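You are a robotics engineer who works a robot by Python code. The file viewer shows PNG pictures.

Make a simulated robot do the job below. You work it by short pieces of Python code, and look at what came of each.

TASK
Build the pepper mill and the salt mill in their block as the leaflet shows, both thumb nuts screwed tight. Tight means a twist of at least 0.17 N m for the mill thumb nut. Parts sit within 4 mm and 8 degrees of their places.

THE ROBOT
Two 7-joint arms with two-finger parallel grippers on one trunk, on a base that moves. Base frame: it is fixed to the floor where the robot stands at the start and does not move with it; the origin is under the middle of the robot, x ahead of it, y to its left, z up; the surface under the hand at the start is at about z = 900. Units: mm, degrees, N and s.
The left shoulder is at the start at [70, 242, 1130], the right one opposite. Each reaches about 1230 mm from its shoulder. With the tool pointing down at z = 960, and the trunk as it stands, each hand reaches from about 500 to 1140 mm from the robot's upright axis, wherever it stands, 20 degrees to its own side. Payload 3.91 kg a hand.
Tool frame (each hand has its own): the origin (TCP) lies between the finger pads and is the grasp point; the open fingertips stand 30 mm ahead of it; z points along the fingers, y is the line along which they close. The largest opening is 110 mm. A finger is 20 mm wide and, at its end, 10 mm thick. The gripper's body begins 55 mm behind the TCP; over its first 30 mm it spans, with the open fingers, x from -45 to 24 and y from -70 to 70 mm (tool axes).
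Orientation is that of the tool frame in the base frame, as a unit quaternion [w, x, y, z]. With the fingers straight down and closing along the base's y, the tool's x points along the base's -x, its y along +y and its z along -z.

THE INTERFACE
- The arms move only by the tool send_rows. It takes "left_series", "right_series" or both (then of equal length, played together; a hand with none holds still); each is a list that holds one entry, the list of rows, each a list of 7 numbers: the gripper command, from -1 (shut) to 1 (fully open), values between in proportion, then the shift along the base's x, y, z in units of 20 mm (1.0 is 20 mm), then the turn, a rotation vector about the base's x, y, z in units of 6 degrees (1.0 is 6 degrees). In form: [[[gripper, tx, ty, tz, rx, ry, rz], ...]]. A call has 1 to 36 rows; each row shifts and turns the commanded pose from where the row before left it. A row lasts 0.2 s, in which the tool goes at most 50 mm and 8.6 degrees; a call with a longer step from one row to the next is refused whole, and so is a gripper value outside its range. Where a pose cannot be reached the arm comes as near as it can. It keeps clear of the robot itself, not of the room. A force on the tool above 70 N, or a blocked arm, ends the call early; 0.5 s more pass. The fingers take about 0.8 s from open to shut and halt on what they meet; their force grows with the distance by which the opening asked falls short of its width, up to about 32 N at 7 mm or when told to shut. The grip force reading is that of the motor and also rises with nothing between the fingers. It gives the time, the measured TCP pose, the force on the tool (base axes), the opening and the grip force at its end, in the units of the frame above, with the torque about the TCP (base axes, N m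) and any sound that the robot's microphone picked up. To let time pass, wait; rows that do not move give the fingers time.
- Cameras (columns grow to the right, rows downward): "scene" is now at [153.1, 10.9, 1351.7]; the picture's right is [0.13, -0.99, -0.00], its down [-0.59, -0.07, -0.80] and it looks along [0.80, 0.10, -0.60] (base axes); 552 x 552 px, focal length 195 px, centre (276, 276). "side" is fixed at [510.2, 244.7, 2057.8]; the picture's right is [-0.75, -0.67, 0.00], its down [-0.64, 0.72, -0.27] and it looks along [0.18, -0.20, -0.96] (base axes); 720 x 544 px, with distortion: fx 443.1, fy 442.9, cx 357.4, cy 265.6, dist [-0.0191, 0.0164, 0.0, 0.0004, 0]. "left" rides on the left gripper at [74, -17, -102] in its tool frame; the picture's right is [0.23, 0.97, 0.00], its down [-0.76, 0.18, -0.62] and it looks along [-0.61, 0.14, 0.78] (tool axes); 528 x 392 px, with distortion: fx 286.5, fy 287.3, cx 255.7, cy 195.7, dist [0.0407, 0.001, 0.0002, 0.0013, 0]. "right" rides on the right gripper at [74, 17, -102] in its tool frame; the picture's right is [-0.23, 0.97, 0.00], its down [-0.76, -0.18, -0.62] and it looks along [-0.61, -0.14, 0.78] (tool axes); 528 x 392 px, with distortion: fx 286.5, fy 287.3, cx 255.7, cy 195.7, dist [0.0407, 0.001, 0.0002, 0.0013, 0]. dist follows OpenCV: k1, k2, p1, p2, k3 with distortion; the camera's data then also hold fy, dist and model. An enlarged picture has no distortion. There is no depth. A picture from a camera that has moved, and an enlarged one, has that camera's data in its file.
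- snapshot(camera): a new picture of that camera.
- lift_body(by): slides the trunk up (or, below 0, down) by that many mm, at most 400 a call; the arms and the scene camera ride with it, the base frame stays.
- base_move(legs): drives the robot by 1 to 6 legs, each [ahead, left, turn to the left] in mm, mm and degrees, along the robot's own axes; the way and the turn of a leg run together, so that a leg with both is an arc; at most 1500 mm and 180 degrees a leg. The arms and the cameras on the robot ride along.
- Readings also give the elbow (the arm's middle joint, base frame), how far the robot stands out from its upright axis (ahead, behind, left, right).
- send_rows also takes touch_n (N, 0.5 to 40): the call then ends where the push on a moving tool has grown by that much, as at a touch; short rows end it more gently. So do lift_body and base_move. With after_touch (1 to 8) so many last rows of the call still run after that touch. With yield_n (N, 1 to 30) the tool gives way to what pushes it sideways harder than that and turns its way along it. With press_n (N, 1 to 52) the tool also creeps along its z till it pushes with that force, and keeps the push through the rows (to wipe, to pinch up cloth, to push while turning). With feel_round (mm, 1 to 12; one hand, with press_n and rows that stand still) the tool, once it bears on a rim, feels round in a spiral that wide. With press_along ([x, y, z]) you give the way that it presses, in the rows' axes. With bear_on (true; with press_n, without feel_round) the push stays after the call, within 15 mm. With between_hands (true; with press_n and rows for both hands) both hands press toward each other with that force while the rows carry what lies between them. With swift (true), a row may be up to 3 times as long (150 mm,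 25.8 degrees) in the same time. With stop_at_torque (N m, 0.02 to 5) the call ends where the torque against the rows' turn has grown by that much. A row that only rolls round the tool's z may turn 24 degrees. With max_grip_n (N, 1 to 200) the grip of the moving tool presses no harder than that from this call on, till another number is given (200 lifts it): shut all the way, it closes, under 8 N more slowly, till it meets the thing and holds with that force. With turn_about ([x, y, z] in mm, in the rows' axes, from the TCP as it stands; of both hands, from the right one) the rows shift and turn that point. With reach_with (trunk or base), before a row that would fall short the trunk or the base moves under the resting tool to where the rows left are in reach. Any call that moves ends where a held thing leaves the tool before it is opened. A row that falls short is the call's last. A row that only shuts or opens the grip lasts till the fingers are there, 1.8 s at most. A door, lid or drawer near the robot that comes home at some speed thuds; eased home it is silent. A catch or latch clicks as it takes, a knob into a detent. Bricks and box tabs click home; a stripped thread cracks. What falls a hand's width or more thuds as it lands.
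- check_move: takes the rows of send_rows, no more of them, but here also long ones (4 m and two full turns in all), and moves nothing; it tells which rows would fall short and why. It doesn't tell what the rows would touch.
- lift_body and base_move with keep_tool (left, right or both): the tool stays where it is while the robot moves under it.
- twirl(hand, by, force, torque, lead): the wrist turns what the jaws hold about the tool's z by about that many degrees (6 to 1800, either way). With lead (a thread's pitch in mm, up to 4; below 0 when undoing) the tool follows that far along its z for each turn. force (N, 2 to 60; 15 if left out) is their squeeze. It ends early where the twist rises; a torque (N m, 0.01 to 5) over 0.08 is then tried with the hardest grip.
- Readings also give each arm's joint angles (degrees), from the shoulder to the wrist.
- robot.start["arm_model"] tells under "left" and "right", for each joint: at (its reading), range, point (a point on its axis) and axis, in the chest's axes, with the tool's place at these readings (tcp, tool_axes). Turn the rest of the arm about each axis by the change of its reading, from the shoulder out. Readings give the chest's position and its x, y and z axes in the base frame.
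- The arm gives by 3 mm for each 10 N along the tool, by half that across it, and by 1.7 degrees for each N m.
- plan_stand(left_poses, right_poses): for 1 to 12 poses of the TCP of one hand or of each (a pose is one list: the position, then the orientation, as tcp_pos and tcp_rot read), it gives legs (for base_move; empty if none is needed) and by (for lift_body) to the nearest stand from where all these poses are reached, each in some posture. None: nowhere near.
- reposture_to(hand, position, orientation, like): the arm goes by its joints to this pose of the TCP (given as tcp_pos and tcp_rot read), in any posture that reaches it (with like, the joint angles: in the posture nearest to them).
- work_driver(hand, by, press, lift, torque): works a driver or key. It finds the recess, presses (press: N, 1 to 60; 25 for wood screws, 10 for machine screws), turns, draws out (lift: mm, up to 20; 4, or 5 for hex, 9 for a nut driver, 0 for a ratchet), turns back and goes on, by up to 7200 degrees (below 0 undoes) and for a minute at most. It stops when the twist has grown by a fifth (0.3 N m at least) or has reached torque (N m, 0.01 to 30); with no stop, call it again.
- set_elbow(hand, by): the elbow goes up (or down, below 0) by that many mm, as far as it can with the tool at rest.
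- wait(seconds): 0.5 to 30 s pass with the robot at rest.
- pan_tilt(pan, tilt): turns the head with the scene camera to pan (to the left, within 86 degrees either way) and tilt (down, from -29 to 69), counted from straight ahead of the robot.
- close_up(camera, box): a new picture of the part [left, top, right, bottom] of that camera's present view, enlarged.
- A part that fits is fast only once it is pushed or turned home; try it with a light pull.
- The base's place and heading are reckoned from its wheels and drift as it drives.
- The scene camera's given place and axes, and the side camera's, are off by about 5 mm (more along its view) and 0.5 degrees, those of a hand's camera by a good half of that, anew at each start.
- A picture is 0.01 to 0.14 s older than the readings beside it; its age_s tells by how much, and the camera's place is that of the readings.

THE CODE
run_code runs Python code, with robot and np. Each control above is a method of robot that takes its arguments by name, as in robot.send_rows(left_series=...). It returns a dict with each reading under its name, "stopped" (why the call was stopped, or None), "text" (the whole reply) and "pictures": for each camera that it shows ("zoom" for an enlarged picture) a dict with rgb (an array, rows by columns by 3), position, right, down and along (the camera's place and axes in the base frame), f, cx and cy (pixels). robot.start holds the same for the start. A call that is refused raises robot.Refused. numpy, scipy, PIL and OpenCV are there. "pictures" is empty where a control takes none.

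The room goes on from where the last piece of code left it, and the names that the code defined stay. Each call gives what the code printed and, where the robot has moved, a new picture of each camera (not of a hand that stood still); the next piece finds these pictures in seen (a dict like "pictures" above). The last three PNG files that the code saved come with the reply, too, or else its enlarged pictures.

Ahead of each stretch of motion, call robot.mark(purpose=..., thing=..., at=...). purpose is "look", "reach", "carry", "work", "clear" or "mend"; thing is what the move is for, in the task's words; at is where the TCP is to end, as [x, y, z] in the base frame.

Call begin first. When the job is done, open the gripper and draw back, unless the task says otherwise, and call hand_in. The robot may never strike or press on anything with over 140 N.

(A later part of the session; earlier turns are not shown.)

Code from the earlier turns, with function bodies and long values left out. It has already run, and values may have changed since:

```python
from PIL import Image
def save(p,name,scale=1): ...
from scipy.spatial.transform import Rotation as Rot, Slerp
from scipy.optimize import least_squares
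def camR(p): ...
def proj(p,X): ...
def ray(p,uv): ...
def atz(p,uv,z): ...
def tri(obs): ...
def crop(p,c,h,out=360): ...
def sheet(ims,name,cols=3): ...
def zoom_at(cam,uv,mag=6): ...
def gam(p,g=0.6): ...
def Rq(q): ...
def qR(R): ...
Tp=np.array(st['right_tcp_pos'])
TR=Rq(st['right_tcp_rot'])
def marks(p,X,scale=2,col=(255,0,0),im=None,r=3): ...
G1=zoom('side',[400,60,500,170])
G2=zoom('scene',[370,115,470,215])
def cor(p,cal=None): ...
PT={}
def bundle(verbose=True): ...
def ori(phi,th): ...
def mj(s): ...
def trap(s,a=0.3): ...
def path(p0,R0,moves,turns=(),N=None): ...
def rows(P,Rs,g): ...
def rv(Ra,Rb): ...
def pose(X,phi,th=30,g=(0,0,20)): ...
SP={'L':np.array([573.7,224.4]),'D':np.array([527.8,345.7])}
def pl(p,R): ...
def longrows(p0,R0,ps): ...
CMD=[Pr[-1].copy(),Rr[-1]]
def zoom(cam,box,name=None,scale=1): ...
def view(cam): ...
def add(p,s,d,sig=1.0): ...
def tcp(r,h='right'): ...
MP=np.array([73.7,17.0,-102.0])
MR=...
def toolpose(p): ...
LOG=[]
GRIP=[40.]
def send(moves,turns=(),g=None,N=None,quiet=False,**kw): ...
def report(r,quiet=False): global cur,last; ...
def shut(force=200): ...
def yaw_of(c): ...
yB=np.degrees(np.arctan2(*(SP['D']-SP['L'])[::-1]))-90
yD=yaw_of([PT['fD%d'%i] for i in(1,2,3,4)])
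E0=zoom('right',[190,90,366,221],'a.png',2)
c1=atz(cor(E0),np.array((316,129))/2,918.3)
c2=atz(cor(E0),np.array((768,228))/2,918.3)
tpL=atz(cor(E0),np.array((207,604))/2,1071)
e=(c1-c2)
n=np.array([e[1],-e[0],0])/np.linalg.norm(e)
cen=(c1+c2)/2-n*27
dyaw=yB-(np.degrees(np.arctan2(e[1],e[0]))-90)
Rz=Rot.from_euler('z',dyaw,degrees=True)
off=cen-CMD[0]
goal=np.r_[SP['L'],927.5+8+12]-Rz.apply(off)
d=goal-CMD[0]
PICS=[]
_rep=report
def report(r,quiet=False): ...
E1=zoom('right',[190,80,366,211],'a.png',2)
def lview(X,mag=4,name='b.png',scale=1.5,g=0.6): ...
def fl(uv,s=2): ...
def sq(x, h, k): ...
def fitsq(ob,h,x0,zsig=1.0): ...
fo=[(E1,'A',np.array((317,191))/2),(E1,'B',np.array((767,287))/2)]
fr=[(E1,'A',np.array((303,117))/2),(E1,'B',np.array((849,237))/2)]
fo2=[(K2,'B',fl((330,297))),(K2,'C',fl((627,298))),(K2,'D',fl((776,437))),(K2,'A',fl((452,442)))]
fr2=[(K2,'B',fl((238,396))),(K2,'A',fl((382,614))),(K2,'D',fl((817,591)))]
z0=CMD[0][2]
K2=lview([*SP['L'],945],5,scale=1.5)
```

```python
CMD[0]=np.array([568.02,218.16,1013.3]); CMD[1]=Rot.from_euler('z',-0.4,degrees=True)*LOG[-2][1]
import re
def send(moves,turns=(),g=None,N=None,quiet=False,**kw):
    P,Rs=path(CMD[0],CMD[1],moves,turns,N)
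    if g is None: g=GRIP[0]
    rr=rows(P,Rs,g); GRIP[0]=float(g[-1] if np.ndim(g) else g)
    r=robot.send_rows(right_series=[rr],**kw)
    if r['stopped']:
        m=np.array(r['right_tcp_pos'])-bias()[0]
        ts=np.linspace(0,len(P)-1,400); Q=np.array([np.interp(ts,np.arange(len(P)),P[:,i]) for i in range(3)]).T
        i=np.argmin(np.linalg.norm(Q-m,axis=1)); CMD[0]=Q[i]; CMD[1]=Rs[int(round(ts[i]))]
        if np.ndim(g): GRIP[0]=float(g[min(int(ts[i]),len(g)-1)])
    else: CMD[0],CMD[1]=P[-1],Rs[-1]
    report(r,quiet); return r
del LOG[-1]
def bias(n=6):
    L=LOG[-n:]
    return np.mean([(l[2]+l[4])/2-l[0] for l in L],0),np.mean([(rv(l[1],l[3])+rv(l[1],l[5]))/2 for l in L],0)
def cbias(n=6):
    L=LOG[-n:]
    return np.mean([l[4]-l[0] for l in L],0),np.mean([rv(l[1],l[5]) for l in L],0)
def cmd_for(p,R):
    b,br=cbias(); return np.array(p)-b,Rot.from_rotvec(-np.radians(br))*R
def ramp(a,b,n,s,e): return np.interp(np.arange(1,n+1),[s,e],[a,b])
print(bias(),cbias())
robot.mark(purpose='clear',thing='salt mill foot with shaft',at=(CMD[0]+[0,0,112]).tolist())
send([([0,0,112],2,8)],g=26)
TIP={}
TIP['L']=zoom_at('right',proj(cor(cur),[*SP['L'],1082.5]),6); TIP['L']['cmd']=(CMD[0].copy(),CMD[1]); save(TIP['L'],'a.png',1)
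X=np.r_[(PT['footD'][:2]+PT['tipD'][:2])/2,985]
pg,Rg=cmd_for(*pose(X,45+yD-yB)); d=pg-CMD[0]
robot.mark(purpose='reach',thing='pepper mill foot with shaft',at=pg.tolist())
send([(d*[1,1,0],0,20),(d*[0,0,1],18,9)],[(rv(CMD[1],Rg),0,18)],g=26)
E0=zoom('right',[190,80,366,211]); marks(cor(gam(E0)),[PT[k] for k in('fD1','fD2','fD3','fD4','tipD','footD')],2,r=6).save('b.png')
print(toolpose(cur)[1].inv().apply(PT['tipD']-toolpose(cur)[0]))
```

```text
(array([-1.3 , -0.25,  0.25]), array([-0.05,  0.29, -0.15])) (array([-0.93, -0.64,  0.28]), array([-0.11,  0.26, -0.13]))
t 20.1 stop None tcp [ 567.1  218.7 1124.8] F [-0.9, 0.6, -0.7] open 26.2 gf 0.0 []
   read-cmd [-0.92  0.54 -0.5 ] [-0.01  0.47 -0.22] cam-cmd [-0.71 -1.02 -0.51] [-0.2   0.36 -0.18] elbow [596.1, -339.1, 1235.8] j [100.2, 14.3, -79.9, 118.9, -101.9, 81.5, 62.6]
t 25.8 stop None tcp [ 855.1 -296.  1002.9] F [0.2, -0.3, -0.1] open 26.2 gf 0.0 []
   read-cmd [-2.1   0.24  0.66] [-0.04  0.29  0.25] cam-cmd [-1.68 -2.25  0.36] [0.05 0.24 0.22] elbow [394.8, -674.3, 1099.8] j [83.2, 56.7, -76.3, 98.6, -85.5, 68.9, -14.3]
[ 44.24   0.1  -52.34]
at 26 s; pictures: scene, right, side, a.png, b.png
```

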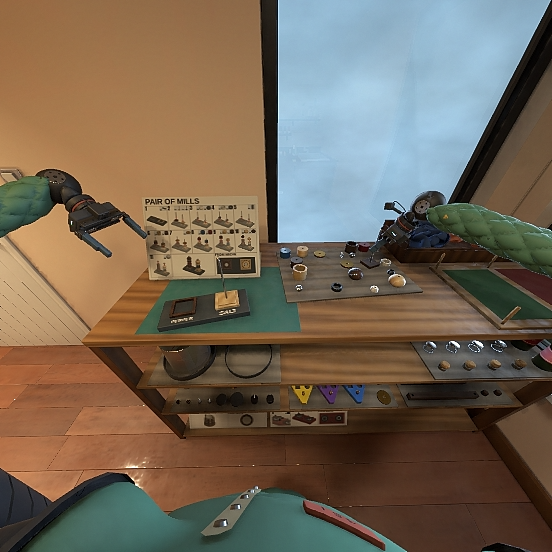

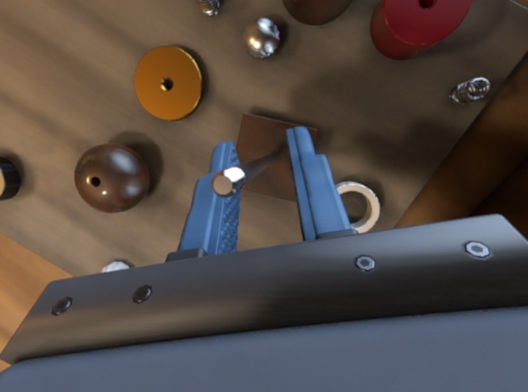

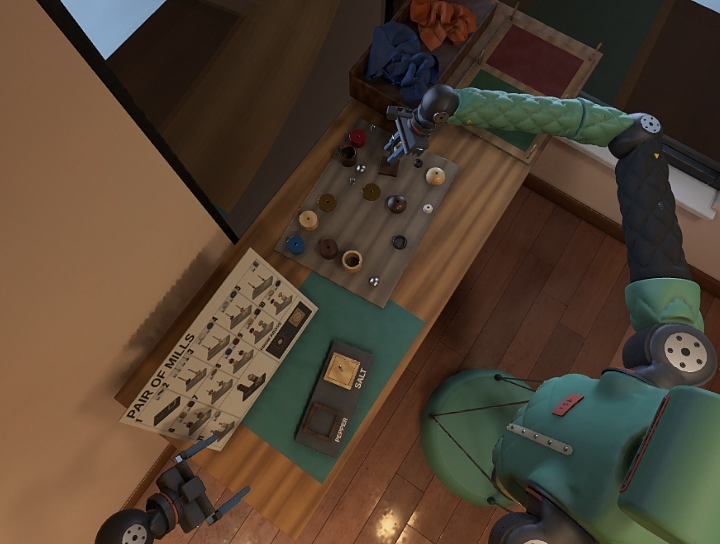

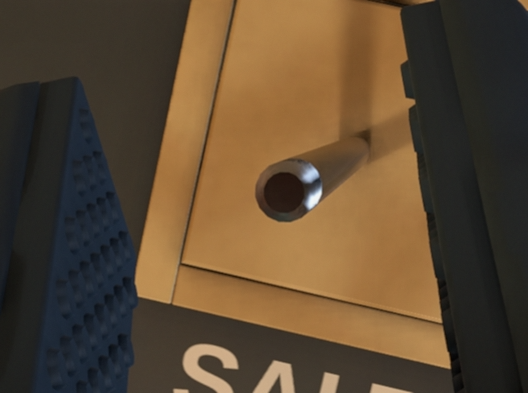

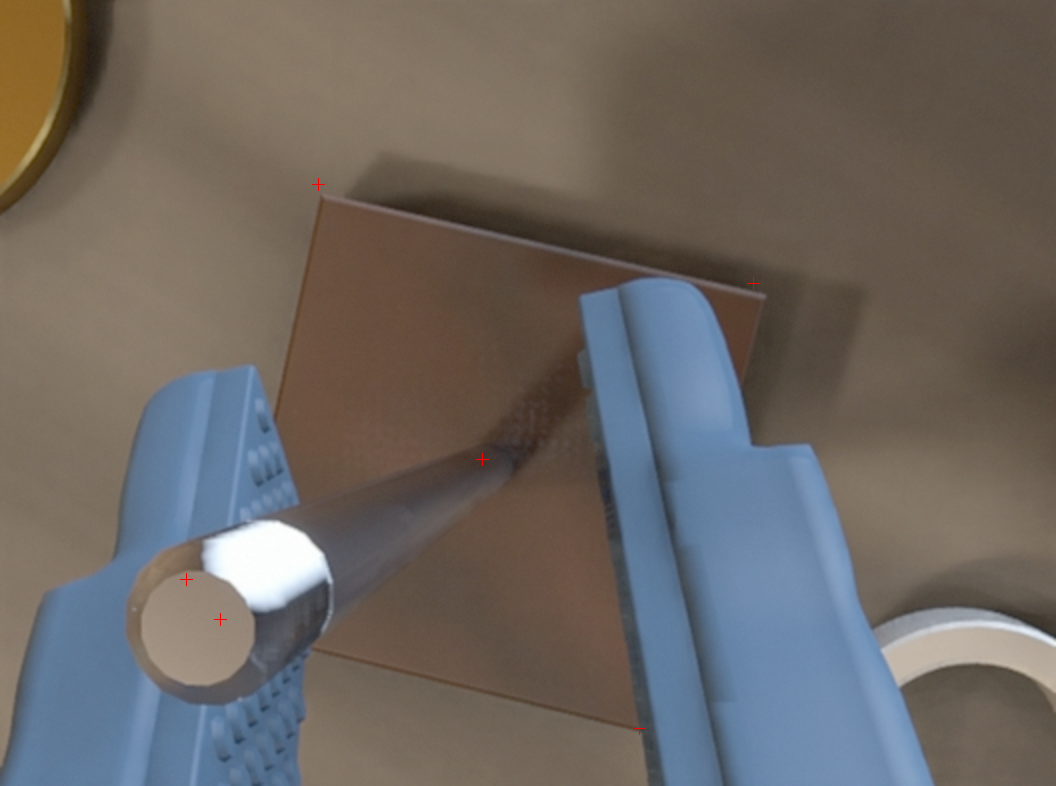

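```python
def addpic(p,s,d,sig=1.5): add(p,s,d,sig)
shut()
E0=zoom('right',[190,80,366,211])
def cmdcam(p,cmd=None):
    """picture posed by the commanded pose plus the mean bias (steadier than one reading)"""
    c=cmd or p.get('cmd') or CMD; b,br=BI
    R=Rot.from_rotvec(np.radians(br))*c[1]; q=dict(p); q['position']=c[0]+b+R.apply(MP)
    q['right'],q['down'],q['along']=(R*MR).as_matrix().T; return cor(q)
BI=cbias(10); print(BI)
c1=atz(cmdcam(E0),np.array((322,195))/2,918.3); c2=atz(cmdcam(E0),np.array((767,295))/2,918.3)
e=(c1-c2); n=np.array([e[1],-e[0],0])/np.linalg.norm(e); cen=(c1+c2)/2-n*27; ya=np.degrees(np.arctan2(e[1],e[0]))-90; print(cen,np.linalg.norm(e),ya)
dyaw=yB-ya-0.2; Rz=Rot.from_euler('z',dyaw,degrees=True)
goal=np.r_[SP['D']+[0.7,-0.5],948]-Rz.apply(cen-CMD[0]); d=goal-CMD[0]; print(goal)
# bow toward the robot to pass the salt shaft
mv=[([0,0,70],0,6),([0,d[1],0],4,26),([-400,0,0],4,19),([d[0]+400,0,0],25,6),([0,0,d[2]-70],27,6)]
P,Rs=path(CMD[0],CMD[1],mv,[([0,0,dyaw],5,20)])
def mindist(P,Rs,xy,zmax=1083):
    out=[]
    box=np.array([[x,y,z] for x in np.linspace(-45,26,4) for y in np.linspace(-62,62,9) for z in(-55,-85,-125)]+[[0,0,30],[10,15,30],[10,-15,30]])
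    for p,R in zip(P,Rs):
        Wd=p+R.apply(box); dz=np.maximum(Wd[:,2]-zmax,0); out.append(np.min(np.hypot(np.linalg.norm(Wd[:,:2]-xy,axis=1),dz)))
    return np.array(out)
print(mindist(P,Rs,SP['L']).min(), np.linalg.norm(P[:,:2]+[7,7]-SP['L'],axis=1).min())
print(robot.check_move(right_series=[rows(P,Rs,0)])['text'])
```

```text
t 26.6 stop None tcp [ 855.3 -296.1 1002.7] F [-0.5, 0.5, 0.0] open 5.4 gf 31.4 []
   read-cmd [-1.9   0.14  0.46] [-0.08  0.43  0.12] cam-cmd [-1.42 -2.31  0.18] [-0.02  0.3   0.21] elbow [394.8, -674.3, 1099.8] j [83.2, 56.6, -76.3, 98.5, -85.5, 68.9, -14.3]
(array([-1.1 , -1.25,  0.15]), array([-0.08,  0.28, -0.02]))
[ 861.86 -289.51  918.3 ] 53.44957814555454 30.41413044171715
[ 522.2   340.97 1031.94]
56.012048199518524 108.62941722401074
every row is in reach
at 27 s; pictures: scene, right, side, 091_zoom.png
```

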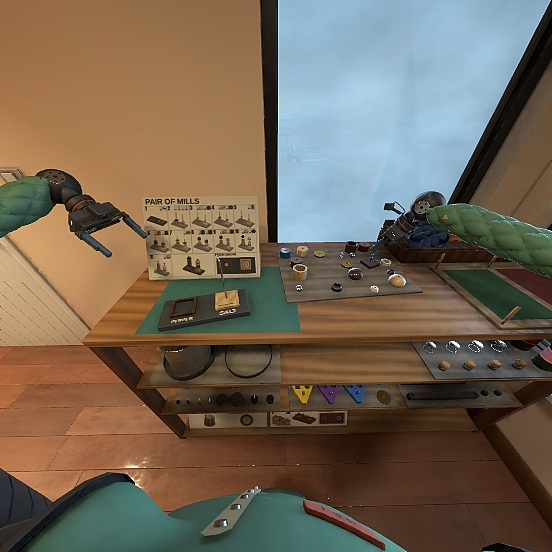

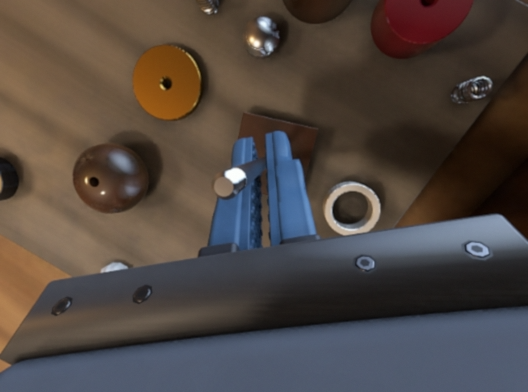

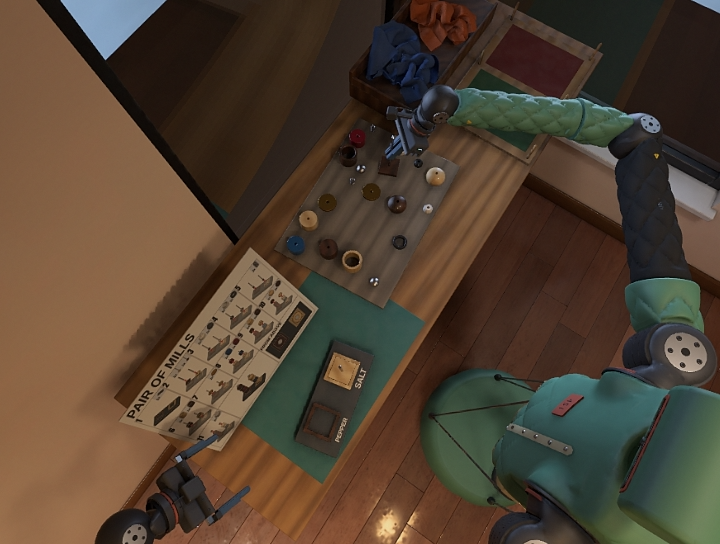

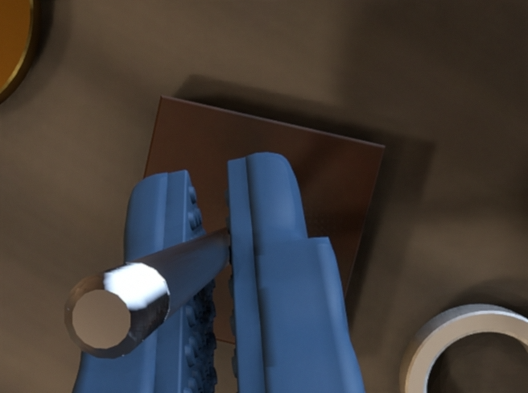

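```python
robot.mark(purpose='carry',thing='pepper mill foot with shaft',at=goal.tolist())
send(mv,[([0,0,dyaw],5,20)])
def settle(s=0.5):
    r=robot.wait(seconds=s); LOG.pop(); report(r); return r
settle()
E1=zoom('right',[190,80,366,211]); save(gam(E1,0.55),'a.png',2)
K2=lview([*SP['D'],945],4,scale=2)
```

```text
t 33.6 stop None tcp [ 520.7  339.8 1032. ] F [-1.0, -0.3, -0.5] open 5.4 gf 31.7 []
   read-cmd [-1.5  -1.17  0.06] [ 0.16  0.2  -0.08] cam-cmd [-3.29 -0.74 -0.53] [-0.09  0.27 -0.05] elbow [608.5, -204.0, 1180.1] j [94.9, 0.0, -85.5, 113.3, -112.5, 81.4, 70.5]
t 34.1 stop None tcp [ 520.7  339.7 1032.3] F [-0.1, 0.4, -1.6] open 5.4 gf 31.6 []
   read-cmd [-1.5  -1.27  0.36] [ 0.16  0.2  -0.08] cam-cmd [-3.37 -0.84 -0.24] [-0.09  0.26 -0.06] elbow [608.5, -204.0, 1180.1] j [94.9, 0.0, -85.5, 113.3, -112.5, 81.4, 70.5]
at 34 s; pictures: scene, right, side, a.png, b.png
```

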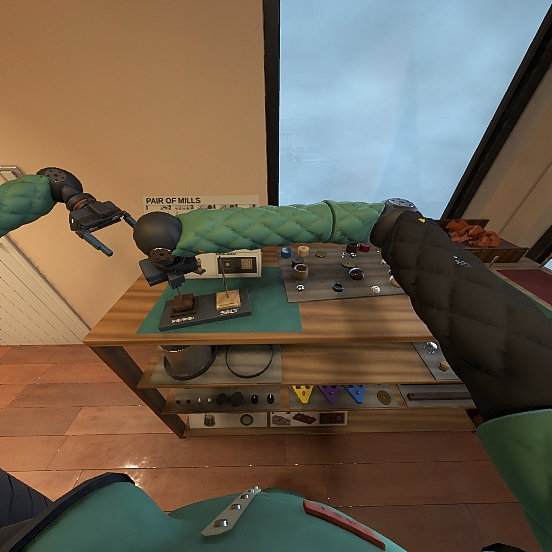

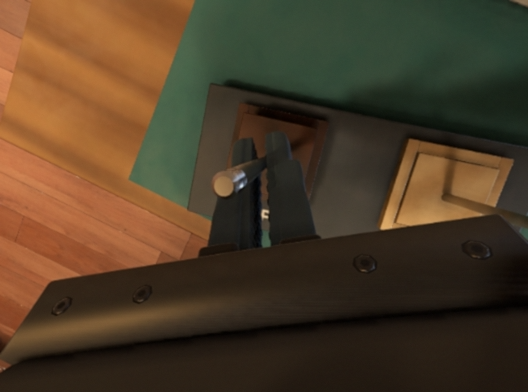

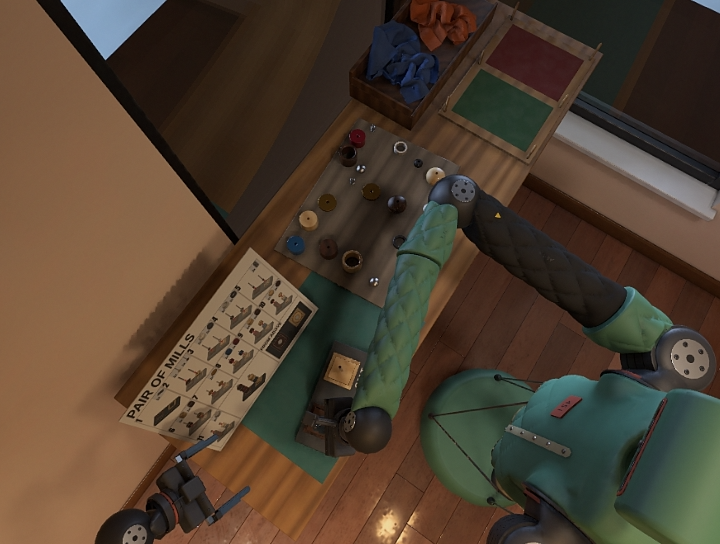

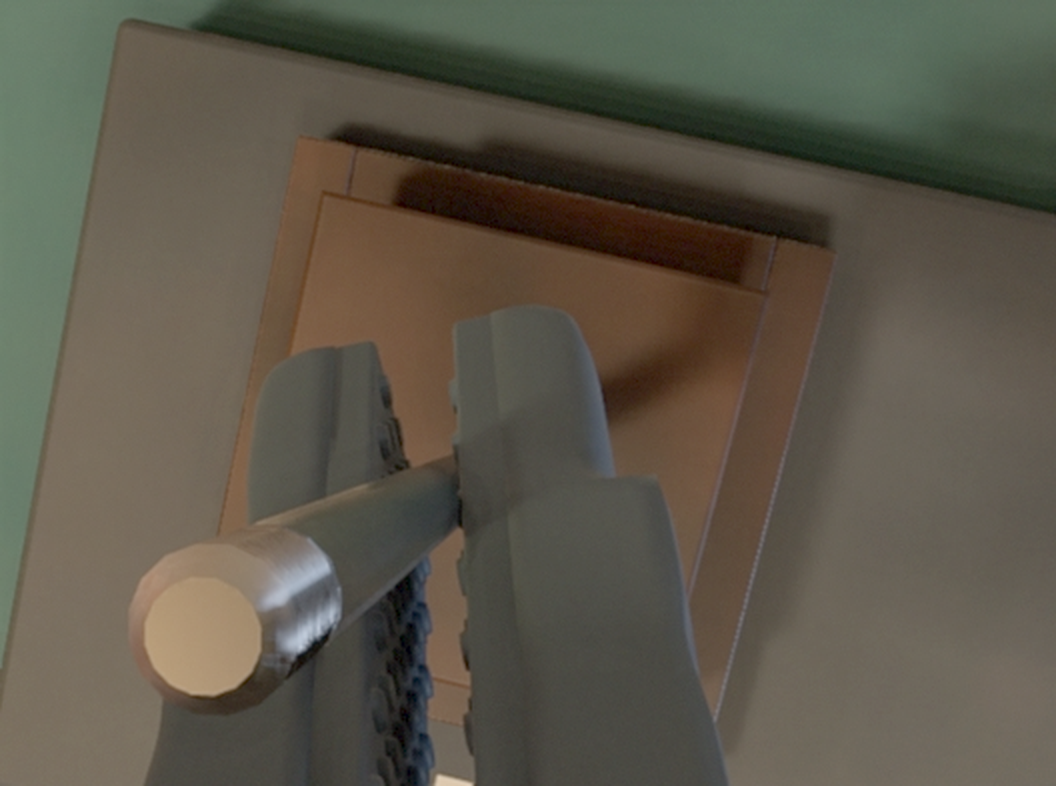

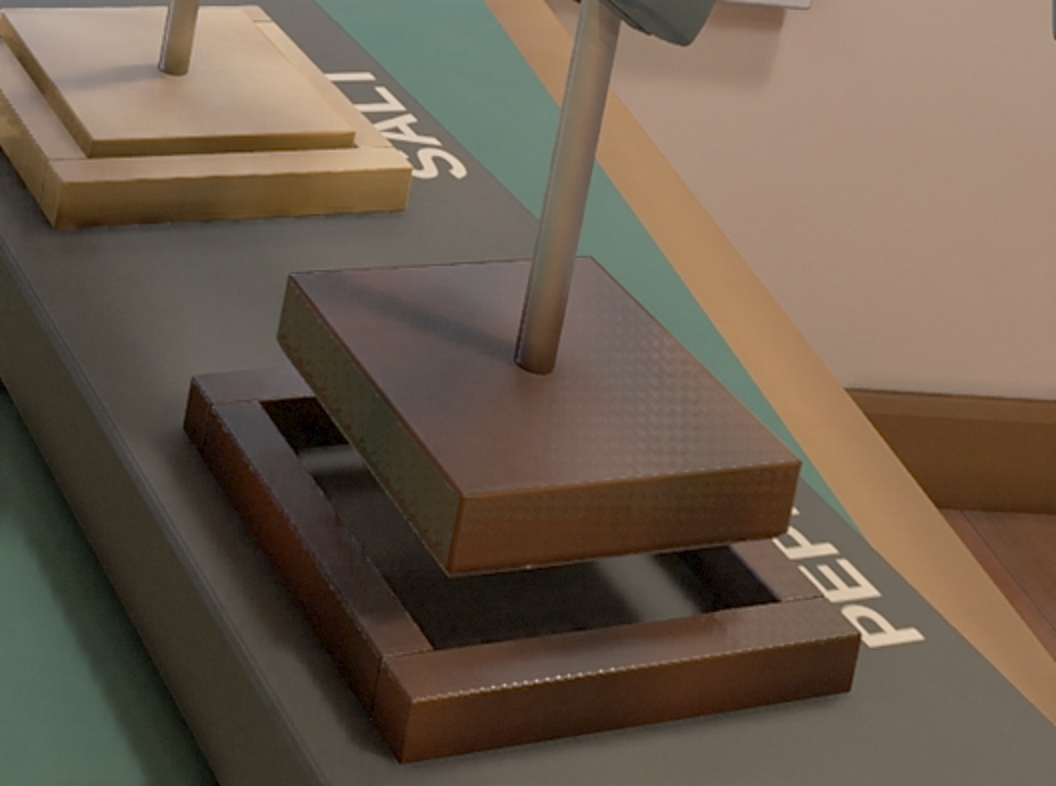

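```python
fo=[(E1,'A',np.array((323,192))/2),(E1,'B',np.array((767,292))/2)]; fr=[(E1,'A',np.array((299,138))/2),(E1,'B',np.array((835,251))/2)]
fo2=[(K2,'B',fl((289,274))),(K2,'C',fl((591,256))),(K2,'D',fl((801,461))),(K2,'A',fl((461,497)))]; fr2=[(K2,'B',fl((191,377))),(K2,'A',fl((411,702))),(K2,'D',fl((861,634)))]
for hf,hr in((27,35.5),(26.7,35.1)):
  for A,B in((fo,fr),(fo2,fr2),(fo+fo2,fr+fr2)):
    a,ra=fitsq(A,hf,[*SP['D'],948,yB],0.5); b,rb=fitsq(B,hr,[*SP['D'],927.5,yB],0.5); print(a,ra,'\n',b,rb,'\n need',b-a)
print('tip',atz(cor(E1),np.array((203,636))/2,1100.5))
print(np.linalg.norm(atz(cor(K2),fl((411,702)),927.5)-atz(cor(K2),fl((861,634)),927.5)),np.linalg.norm(atz(cor(K2),fl((461,497)),948)-atz(cor(K2),fl((801,461)),948)),np.linalg.norm(atz(cor(K2),fl((433,650)),927.5)-atz(cor(K2),fl((782,601)),927.5)))
```

```text
[526.23 347.07 947.6   20.49] [-1.45 -0.31  1.37  0.36 -0.8 ] 
 [525.88 346.43 926.95  21.13] [-1.82 -0.36  1.71  0.44 -1.09] 
 need [ -0.35  -0.64 -20.65   0.63]
[526.33 343.16 947.86  20.24] [ 0.79  0.   -0.31 -0.18 -0.24 -0.1  -0.23  0.38 -0.27] 
 [526.5  343.66 927.26  20.87] [ 0.39 -0.04  0.3   0.06 -0.72  0.23 -0.48] 
 need [  0.18   0.5  -20.6    0.63]
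[526.78 346.44 949.46  20.73] [ 0.25 -1.43  5.52 -1.26  0.92 -0.86 -0.97 -0.14 -3.47 -1.   -2.75 -1.89  2.93] 
 [526.54 345.78 928.39  21.2 ] [ 0.52 -1.91  6.13 -1.11  0.02 -0.88 -2.53 -2.17 -4.   -0.55  1.78] 
 need [ -0.24  -0.66 -21.07   0.47]
[526.5  347.15 947.91  20.5 ] [-0.34 -0.07  0.32  0.08 -0.18] 
 [526.23 346.53 927.35  21.13] [-0.49 -0.1   0.46  0.12 -0.29] 
 need [ -0.27  -0.62 -20.55   0.63]
[526.62 344.23 948.38  20.23] [-0.13 -0.55 -0.12 -0.77  0.84  0.03 -0.52  0.69  0.77] 
 [526.86 344.98 927.91  20.85] [-0.68 -0.95  0.02  0.29  0.65  0.1   0.82] 
 need [  0.24   0.75 -20.47   0.61]
[526.93 346.67 949.58  20.63] [ 0.89 -1.16  3.64 -1.14 -0.12 -1.21 -0.64 -0.71 -1.67 -0.57 -2.6  -1.    3.17] 
 [526.74 346.12 928.51  21.1 ] [ 1.2  -1.68  3.7  -1.03 -1.26 -1.59 -2.33 -1.12 -1.64 -0.27  2.02] 
 need [ -0.19  -0.55 -21.07   0.47]
tip [ 526.5   346.94 1100.5 ]
70.56312751052944 54.060266376016926 55.71678205367654
at 34 s; pictures: none, as the robot has not moved
```

```python
robot.mark(purpose='carry',thing='pepper mill foot with shaft',at=(CMD[0]+[-0.2,-0.5,-18.5]).tolist())
z0=CMD[0][2]
r=send([([-0.2,-0.5,0],0,2),([0,0,-13],0,6),([0,0,-9],4,9)],[([0,0,0.6],0,2)],touch_n=3)
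print(z0-CMD[0][2])
K2=lview([*SP['D'],945],4,scale=1.2)
```

```text
t 35.8 stop stopped in row 6 (right hand): the force on the tool changed by as much as was asked; the commanded pose now lies on the row's line, as far along as the tool got tcp [ 522.   339.6 1022.5] F [-0.7, -0.2, 0.4] open 5.4 gf 31.6 ["stopped in row 6 (right hand): the force on the tool changed by as much as was asked; the commanded pose now lies on the row's line, as far along as the tool got"]
   read-cmd [ 0.   -0.87  0.18] [-0.1   0.42 -0.09] cam-cmd [-1.55 -1.12 -1.1 ] [-0.11  0.33  0.  ] elbow [610.7, -206.7, 1174.2] j [94.3, 0.1, -86.4, 113.4, -113.3, 80.7, 70.2]
9.616362334407427
at 36 s; pictures: scene, right, side, b.png
```

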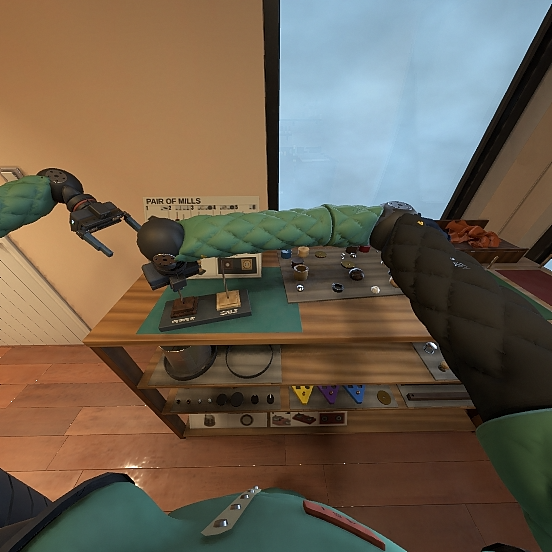

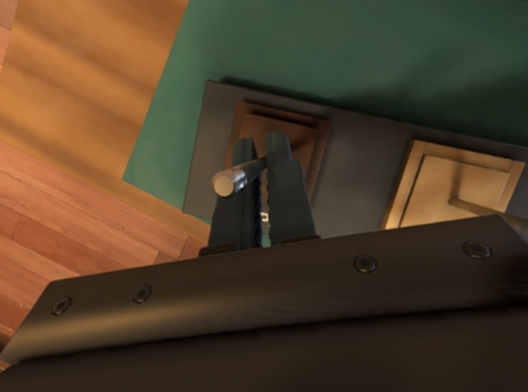

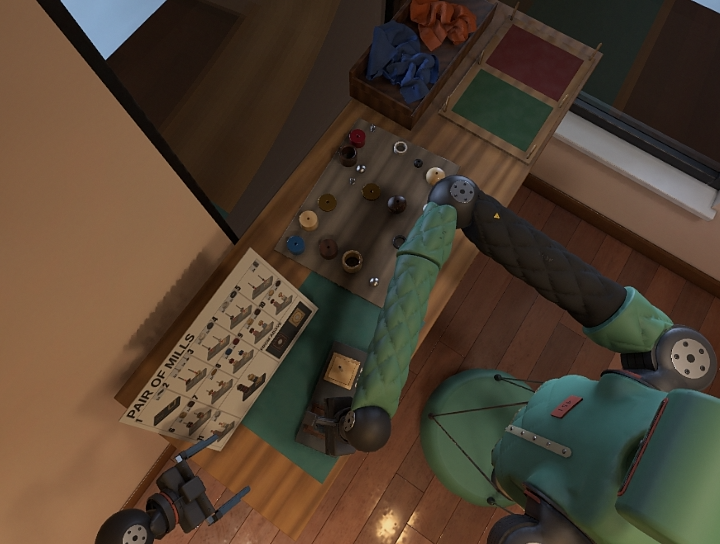

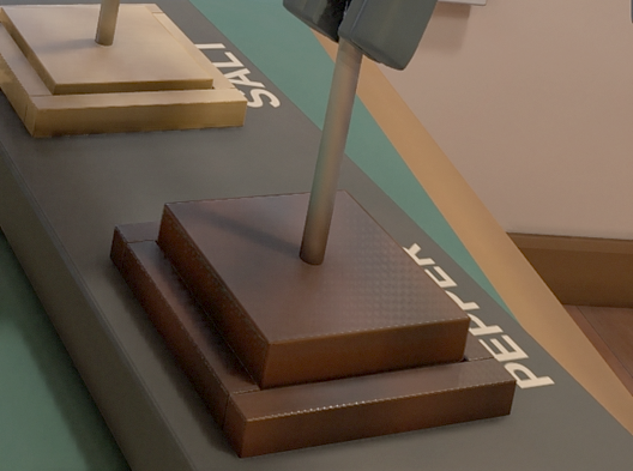

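```python
E1=zoom('right',[210,85,342,183]); save(gam(E1,0.5),'a.png',2)
K2=lview([*SP['D'],933],5,scale=2,g=0.5)
v=view('scene'); Z=zoom_at('scene',proj(cor(v),[*SP['D'],933]),6); crop(gam(Z,0.5),proj(cor(Z),[*SP['D'],933]),120,800).save('c.png')
```

```text
at 36 s; pictures: a.png, b.png, c.png
```

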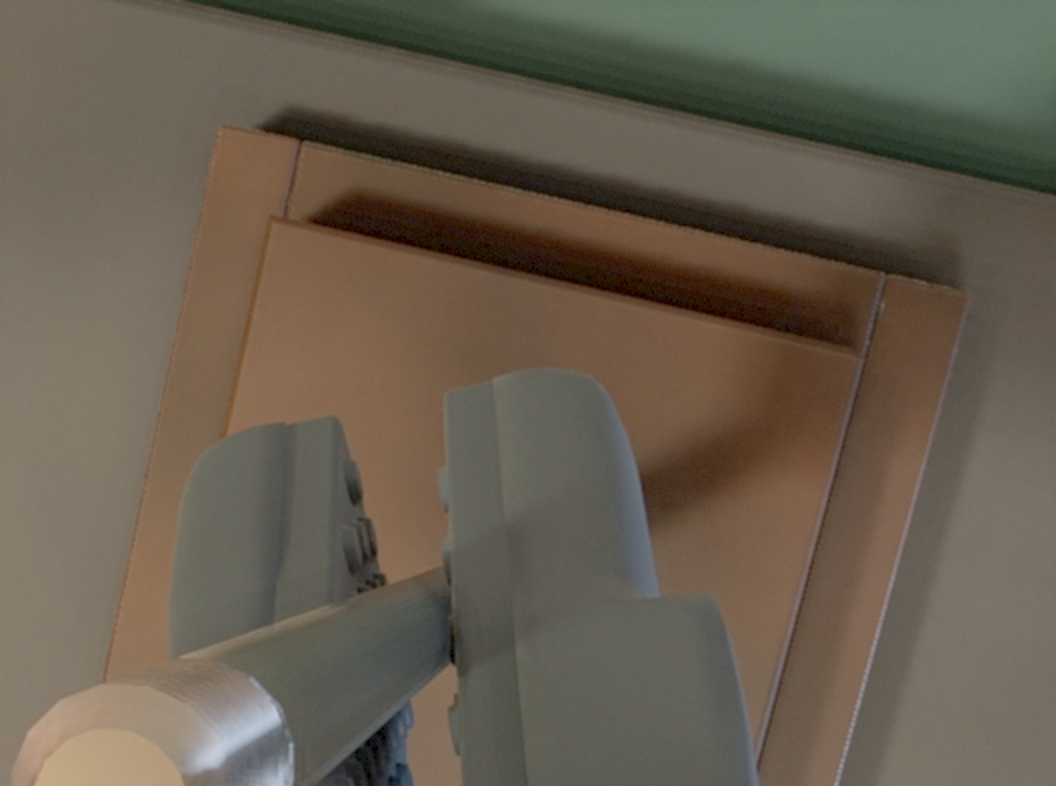

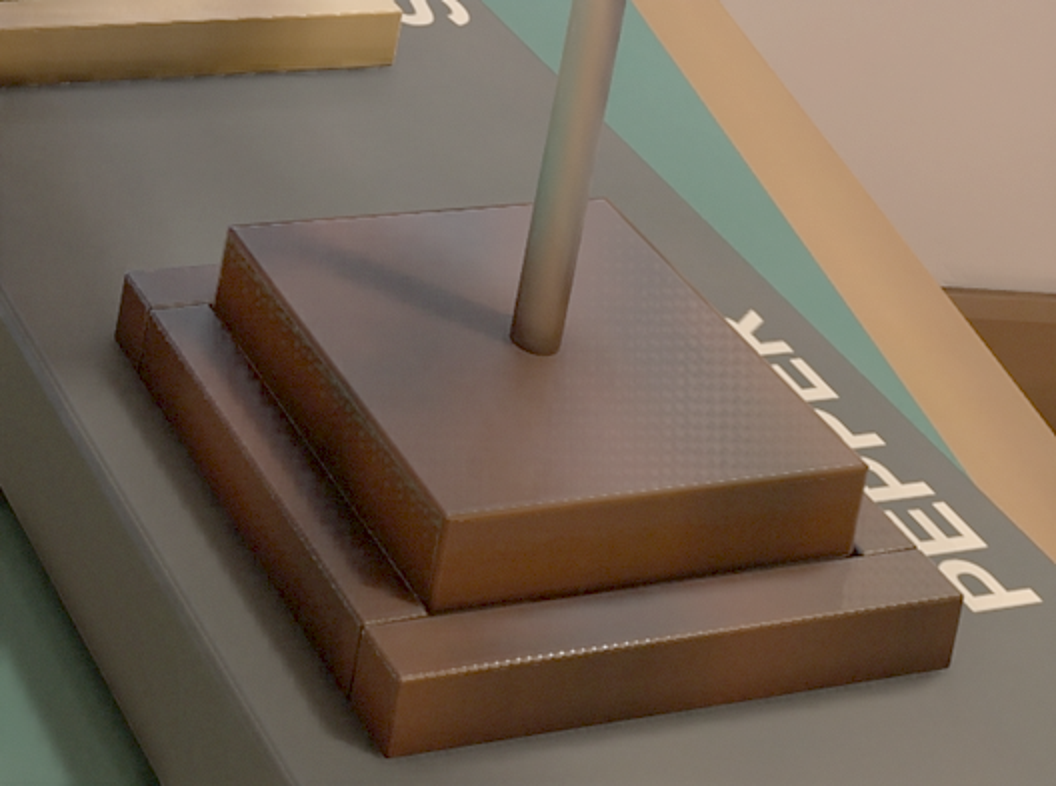

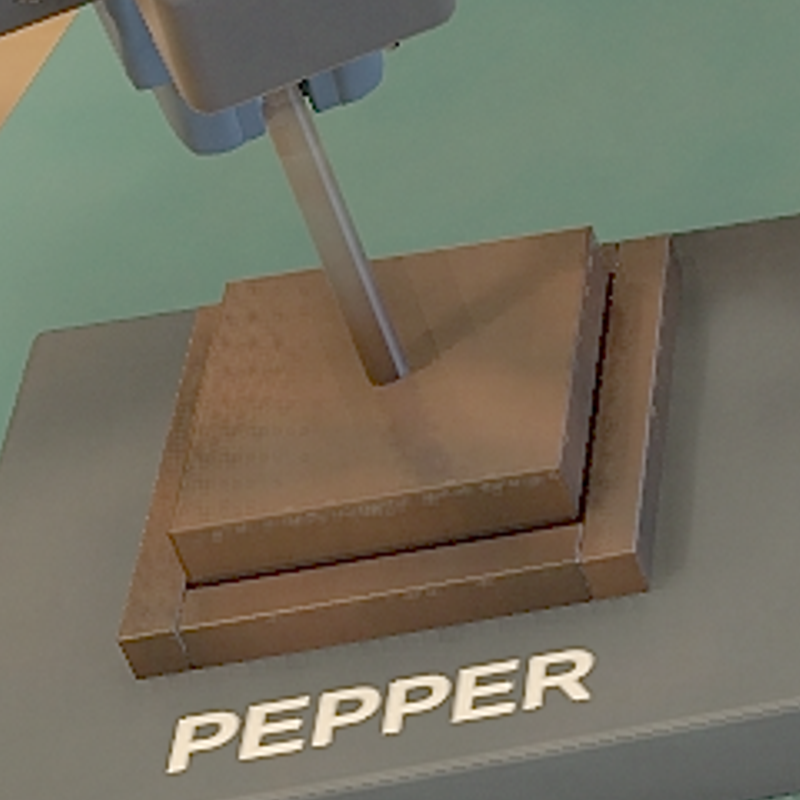

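```python
fo=[(E1,'A',np.array((272,216))/2),(E1,'B',np.array((861,352))/2)]; fr=[(E1,'A',np.array((219,126))/2),(E1,'B',np.array((968,292))/2)]
fo2=[(K2,'B',fl((229,228))),(K2,'C',fl((606,198))),(K2,'D',fl((867,465))),(K2,'A',fl((446,519)))]; fr2=[(K2,'B',fl((126,273))),(K2,'A',fl((402,681))),(K2,'D',fl((963,593)))]
c0=proj(cor(Z),[*SP['D'],933]); zz=lambda uv:c0-120+np.array(uv)*0.3
fo3=[(Z,'A',zz((227,282))),(Z,'B',zz((591,226))),(Z,'C',zz((560,467))),(Z,'D',zz((167,531)))]; fr3=[(Z,'B',zz((672,236))),(Z,'C',zz((636,551))),(Z,'D',zz((119,638)))]
for A,B in((fo,fr),(fo2,fr2),(fo3,fr3)):
    a,ra=fitsq(A,26.8,[*SP['D'],938.8,yB],0.05); b,rb=fitsq(B,35.2,[*SP['D'],927.5,yB],0.05); print(a,ra,'\n',b,rb,'\n need',b-a)
```

```text
[527.75 346.36 938.79  20.85] [-2.34 -0.51  2.22  0.6  -0.17] 
 [527.33 345.96 927.5   21.2 ] [-0.68 -0.14  0.64  0.17 -0.06] 
 need [ -0.41  -0.41 -11.29   0.35]
[527.28 345.56 938.8   20.81] [ 0.77  0.17 -0.03 -0.28 -0.68 -0.09 -0.04  0.37 -0.05] 
 [526.5  344.11 927.51  21.01] [-0.37 -1.43 -0.05  0.89  0.46 -0.14  0.1 ] 
 need [ -0.78  -1.45 -11.29   0.21]
[527.43 347.46 938.8   20.79] [ 0.23 -0.09 -0.23 -0.22 -0.5   0.02  0.49  0.32  0.01] 
 [527.41 347.05 927.5   20.39] [-0.31 -0.41 -0.79  0.53  1.05 -0.04  0.02] 
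 need [ -0.02  -0.42 -11.3   -0.4 ]
at 36 s; pictures: none, as the robot has not moved
```

```python
robot.mark(purpose='carry',thing='pepper mill foot with shaft',at=(CMD[0]+[-0.35,-0.65,-8.5]).tolist())
z0=CMD[0][2]
r=send([([-0.35,-0.65,0],0,2),([0,0,-12],2,10)],touch_n=5)
print(z0-CMD[0][2])
K2=lview([*SP['D'],945],4,scale=1.2)
```

```text
t 38.5 stop stopped in row 11 (right hand): the force on the tool changed by as much as was asked; the commanded pose now lies on the row's line, as far along as the tool got tcp [ 520.9  339.3 1014. ] F [-0.3, 0.6, -0.4] open 5.4 gf 32.3 ["stopped in row 11 (right hand): the force on the tool changed by as much as was asked; the commanded pose now lies on the row's line, as far along as the tool got"]
   read-cmd [-0.75 -0.52  0.01] [-0.1   0.42 -0.09] cam-cmd [-0.61 -1.02  0.44] [-0.16  0.33 -0.14] elbow [609.2, -205.7, 1168.9] j [93.8, 0.2, -86.9, 113.6, -113.9, 80.5, 70.5]
8.332975295381289
at 39 s; pictures: scene, right, side, b.png
```

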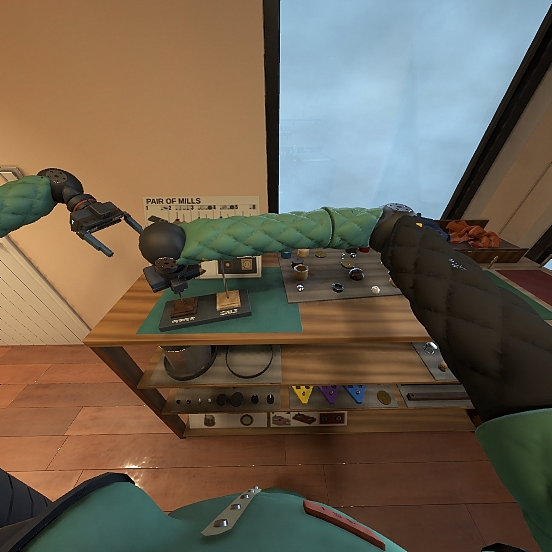

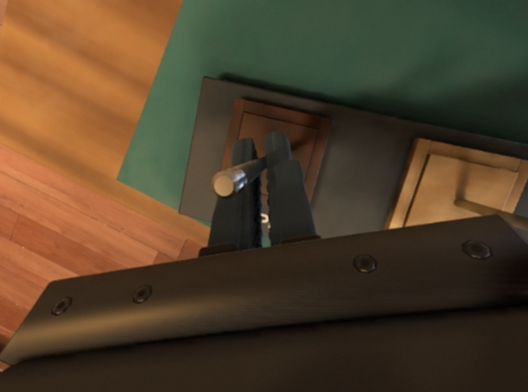

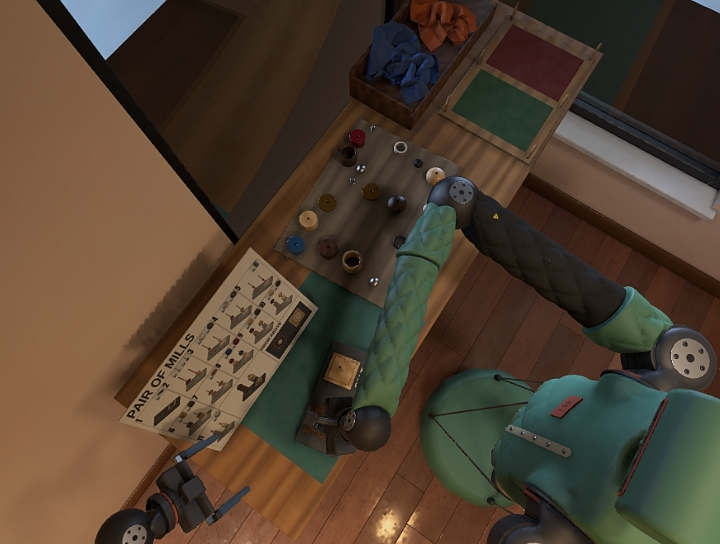

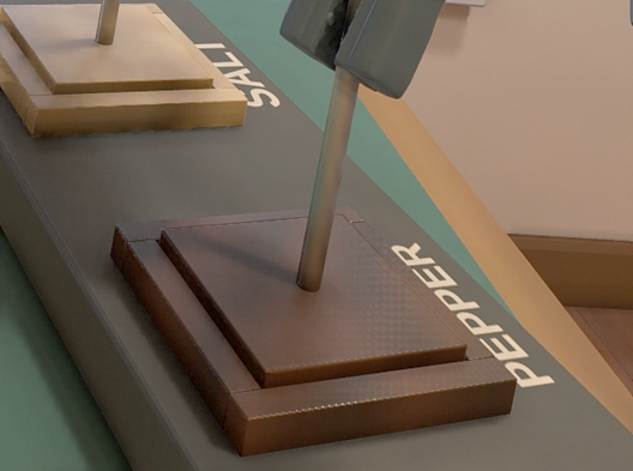

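```python
Xh,e=tri([(cor(G2),np.array((650,412))/2),(cor(G1),np.array((648,537))/1.5)]); Xb,e2=tri([(cor(G2),np.array((715,307))/2),(cor(G1),np.array((703,535))/1.5)])
for X in (Xh,Xb):
    t=TR.inv().apply(X-Tp); print(t,'cam frame',MR.inv().apply(t-MP),'rel TCP at 30deg',ori(0,30).apply(t))
print(e,e2)
TZ=906.7
# name: radius, height, h (axis ahead of TCP), TCP height over the part's bottom
KIND={'cone':(13.6,15,7.5,32.2),'ring':(20,14,9,33),'spr':(6.7,20,10,35),'body':(28,40,10,46),'disc':(27.5,8,7.5,32),'band':(24.5,30,10,38),'up':(27,30,10,35),'knob':(28,35,10,38),'nut':(13,20,0,33)}
ORDER=[('coneL','cone','L'),('coneD','cone','D'),('ringL','ring','L'),('ringD','ring','D'),('spr1','spr','L'),('spr2','spr','D'),('bodyL','body','L'),('bodyD','body','D'),('disc1','disc','L'),('disc2','disc','D'),('blue','band','L'),('red','band','D'),('upL','up','L'),('upD','up','D'),('knobL','knob','L'),('knobD','knob','D'),('nut1','nut','L'),('nut2','nut','D')]
def grid(xs,ys,zs): return np.array([[x,y,z] for x in xs for y in ys for z in zs],float)
def hand_pts(w):
    f=np.vstack([grid(np.linspace(-10,10,5),[s*w/2,s*(w/2+5),s*(w/2+10)],np.linspace(5,30,6)) for s in(-1,1)]+[grid([-10,0,10],[s*w/2,s*(w/2+15)],np.linspace(-55,5,9)) for s in(-1,1)])
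    yb=max(60,w/2+17)
    b=np.vstack([grid(np.linspace(-45,24,8),np.linspace(-yb,yb,13),[-55,-70,-85]),grid([-52,-10,30],np.linspace(-62,62,9),[-105,-130])])
    u=np.random.RandomState(0).normal(size=(150,3)); u/=np.linalg.norm(u,axis=1)[:,None]
    return np.vstack([f,b,u*62+[0,0,-190]])
bx0=np.array([900,-428.]); bu=np.array([205,33.4]); bu/=np.linalg.norm(bu); bv=np.array([bu[1],-bu[0]])
def clear(Wd,others):
    d={}
    for n,k,_ in others:
        r_,h_=KIND[k][:2]; d[n]=np.min(np.hypot(np.maximum(np.linalg.norm(Wd[:,:2]-PT[n][:2],axis=1)-r_,0),np.maximum(Wd[:,2]-TZ-h_,0)))
    q=Wd[:,:2]-bx0; d['box']=np.min(np.sqrt(np.maximum(-(q@bu),0)**2+np.maximum(-(q@bv),0)**2+np.maximum(Wd[:,2]-1000,0)**2))
    # leaflet as a leaning slab
    a=np.array([733,147,901.]); u=np.array([666,564,901.])-a; u/=np.linalg.norm(u); v=np.array([879,171,1165.])-a; Lv=np.linalg.norm(v); v/=Lv
    q=Wd-a; s=np.clip(q@u,0,422); t=np.clip(q@v,0,Lv); d['leaflet']=np.min(np.linalg.norm(q-np.outer(s,u)-np.outer(t,v),axis=1))
    n=min(d,key=d.get); return d[n],n
def grasp_pose(xy,k,phi,zb=None,th=30):
    r_,h_,h,zt=KIND[k]; f=np.radians(phi)
    return np.array([xy[0]-h*np.cos(f),xy[1]-h*np.sin(f),(TZ if zb is None else zb)+zt]),ori(phi,th)
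for i,(n,k,s) in enumerate(ORDER[:-2]):
    out=[]
    for phi in range(-45,106,15):
        p,R=grasp_pose(PT[n],k,phi); c,who=clear(p+R.apply(hand_pts(2*KIND[k][0]+12)),ORDER[i+1:]); out.append('%d:%d'%(phi,c))
    print(n,' '.join(out))
```

```text
[ 75.35  31.56 -99.83] cam frame [13.8  -5.22 -1.38] rel TCP at 30deg [ 15.34 -31.56 124.13]
[  89.33   34.16 -117.64] cam frame [ 13.12  -5.22 -24.16] rel TCP at 30deg [ 18.54 -34.16 146.54]
[0.18 0.18] [0.58 0.58]
coneL -45:24 -30:26 -15:26 0:30 15:35 30:34 45:31 60:22 75:22 90:22 105:22
coneD -45:3 -30:10 -15:15 0:17 15:12 30:5 45:0 60:0 75:3 90:3 105:5
ringL -45:25 -30:28 -15:36 0:37 15:26 30:15 45:8 60:0 75:0 90:0 105:0
ringD -45:45 -30:48 -15:54 0:46 15:42 30:41 45:40 60:36 75:26 90:23 105:23
spr1 -45:10 -30:6 -15:7 0:9 15:9 30:6 45:5 60:8 75:12 90:9 105:9
spr2 -45:2 -30:3 -15:7 0:6 15:0 30:0 45:0 60:0 75:0 90:0 105:0
bodyL -45:5 -30:14 -15:25 0:34 15:40 30:30 45:21 60:10 75:2 90:1 105:3
bodyD -45:15 -30:10 -15:0 0:0 15:0 30:0 45:0 60:4 75:0 90:0 105:0
disc1 -45:10 -30:2 -15:0 0:1 15:3 30:4 45:11 60:22 75:31 90:41 105:34
disc2 -45:4 -30:12 -15:22 0:22 15:22 30:20 45:17 60:8 75:2 90:4 105:6
blue -45:4 -30:3 -15:9 0:9 15:9 30:5 45:5 60:10 75:19 90:15 105:13
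red -45:43 -30:43 -15:43 0:43 15:37 30:26 45:12 60:9 75:9 90:10 105:12
upL -45:30 -30:30 -15:30 0:30 15:30 30:27 45:21 60:21 75:24 90:27 105:29
upD -45:23 -30:45 -15:62 0:75 15:74 30:64 45:59 60:66 75:84 90:92 105:95
knobL -45:39 -30:57 -15:63 0:64 15:67 30:71 45:80 60:90 75:100 90:96 105:73
knobD -45:103 -30:113 -15:123 0:124 15:114 30:104 45:96 60:92 75:91 90:88 105:82
at 39 s; pictures: none, as the robot has not moved
```

```python
FT=930.2; TIPZ=1082.5
STACK={'L':0.,'D':0.}   # height of the wide stack over the foot
TODO=list(ORDER)
def stack_clear(Wd,skip=None):
    d={}
    for s in 'LD':
        if s==skip: continue
        rr_=np.linalg.norm(Wd[:,:2]-SP[s],axis=1)
        d['shaft'+s]=np.min(np.hypot(np.maximum(rr_-3.5,0),np.maximum(Wd[:,2]-TIPZ,0)))
        d['stack'+s]=np.min(np.hypot(np.maximum(rr_-(28 if STACK[s]>0 else 50),0),np.maximum(Wd[:,2]-FT-STACK[s],0)))
    n=min(d,key=d.get); return d[n],n
def check_path(mv,tn,w,skip=None,held=None,others=None):
    P,Rs=path(CMD[0],CMD[1],[(d,2*s,2*n) for d,s,n in mv],[(d,2*s,2*n) for d,s,n in tn]); H=hand_pts(w); best={}
    if held is not None: H=np.vstack([H,held])
    for i,(p,R) in enumerate(zip(P,Rs)):
        Wd=p+R.apply(H)
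        for c,n in (clear(Wd,TODO[1:] if others is None else others),stack_clear(Wd,skip)):
            if c<25 and c<best.get(n,(99,))[0]: best[n]=(round(float(c),1),i/2)
    txt=robot.check_move(right_series=[rows(*path(CMD[0],CMD[1],mv,tn),w)])['text']
    print('   clearances',best,txt); return min([v[0] for v in best.values()]+[25]),txt
def rise(s,opening,ztop=1133):
    robot.mark(purpose='clear',thing=THING,at=[float(CMD[0][0]),float(CMD[0][1]),float(ztop)])
    dz=ztop-CMD[0][2]; n=int(np.ceil(dz/22))+3
    send([([0,0,dz],3,n)],g=opening,quiet=True); settle()
    p=zoom_at('right',proj(cor(cur),[*SP[s],TIPZ]),6); p['cmd']=(CMD[0].copy(),CMD[1]); TIP[s]=p; return p
NAMES={'coneL':'white grinder cone','coneD':'dark grinder cone','ringL':'white grinder ring','ringD':'dark grinder ring','spr1':'salt mill spring','spr2':'pepper mill spring','bodyL':'light lower body','bodyD':'dark lower body','disc1':'salt mill brass disc','disc2':'pepper mill brass disc','blue':'blue band','red':'red band','upL':'light upper body','upD':'dark upper body','knobL':'light knob','knobD':'dark knob','nut1':'salt mill thumb nut','nut2':'pepper mill thumb nut'}
def plan_reach(phi,extra=12,stop_above=0,ts=0.45):
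    n,k,s=TODO[0]; w=2*KIND[k][0]+extra
    pg,Rg=cmd_for(*grasp_pose(PT[n],k,phi)); pg=pg+[0,0,stop_above]; d=pg-CMD[0]
    N=int(np.ceil(np.linalg.norm(d[:2])/40))+4
    low=62-stop_above
    mv=[(d*[1,1,0],0,N),([0,0,d[2]+low],int(N*ts),N-int(N*ts)+1),([0,0,-low],N-2,8)]
    tn=[(rv(CMD[1],Rg),2,N-3)]
    c,txt=check_path(mv,tn,w); return dict(mv=mv,tn=tn,w=w,pg=pg,c=c,txt=txt,N=N+6)
def do_reach(pl_,minc=4):
    global THING
    assert pl_['c']>=minc and 'every row' in pl_['txt']
    THING=NAMES[TODO[0][0]]
    robot.mark(purpose='reach',thing=THING,at=pl_['pg'].tolist())
    send(pl_['mv'],pl_['tn'],g=ramp(GRIP[0],pl_['w'],pl_['N'],3,10),quiet=True); settle()
def hand_zoom(mag=3,uv=(272,152)):
    p=zoom_at('right',uv,mag); p['cmd']=(CMD[0].copy(),CMD[1]); return p
THING='pepper mill foot with shaft'
p=rise('D',26); save(gam(p,0.7),'a.png',1)
pl_=plan_reach(30,stop_above=3); do_reach(pl_)
E0=hand_zoom(4); marks(cor(gam(E0,0.8)),[PT['coneL']],2,r=6).save('b.png')
v=view('scene'); Z=zoom_at('scene',proj(cor(v),PT['coneL']),6); crop(gam(Z,0.7),proj(cor(Z),PT['coneL']),90,600).save('c.png')
```

```text
t 41.8 stop None tcp [ 520.3  339.3 1132.1] F [-0.4, -0.3, -1.0] open 26.1 gf 0.0 []
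t 42.3 stop None tcp [ 520.5  338.9 1132.3] F [0.2, 0.7, 0.0] open 26.1 gf 0.1 []
   read-cmd [-1.15 -0.92 -0.7 ] [-0.2   0.38 -0.12] cam-cmd [-1.25 -1.43  0.09] [-0.26  0.26 -0.16] elbow [600.7, -201.9, 1231.2] j [99.9, -0.1, -78.4, 110.8, -104.6, 85.2, 67.0]
   clearances {'shaftD': (21.1, 2.0), 'shaftL': (19.7, 5.5)} every row is in reach
t 47.8 stop None tcp [ 688.1 -265.7  942.6] F [0.2, 0.6, 0.0] open 39.2 gf 0.1 []
t 48.3 stop None tcp [ 688.1 -265.7  942.9] F [-0.3, -0.1, 0.3] open 39.2 gf 0.1 []
   read-cmd [-1.95 -0.43  0.96] [0.12 0.35 0.07] cam-cmd [-2.02 -2.09  1.37] [-0.01  0.26  0.2 ] elbow [309.8, -720.8, 1092.3] j [78.9, 66.9, -79.8, 126.8, -109.1, 66.2, 32.2]
at 48 s; pictures: scene, right, side, a.png, b.png, c.png
```

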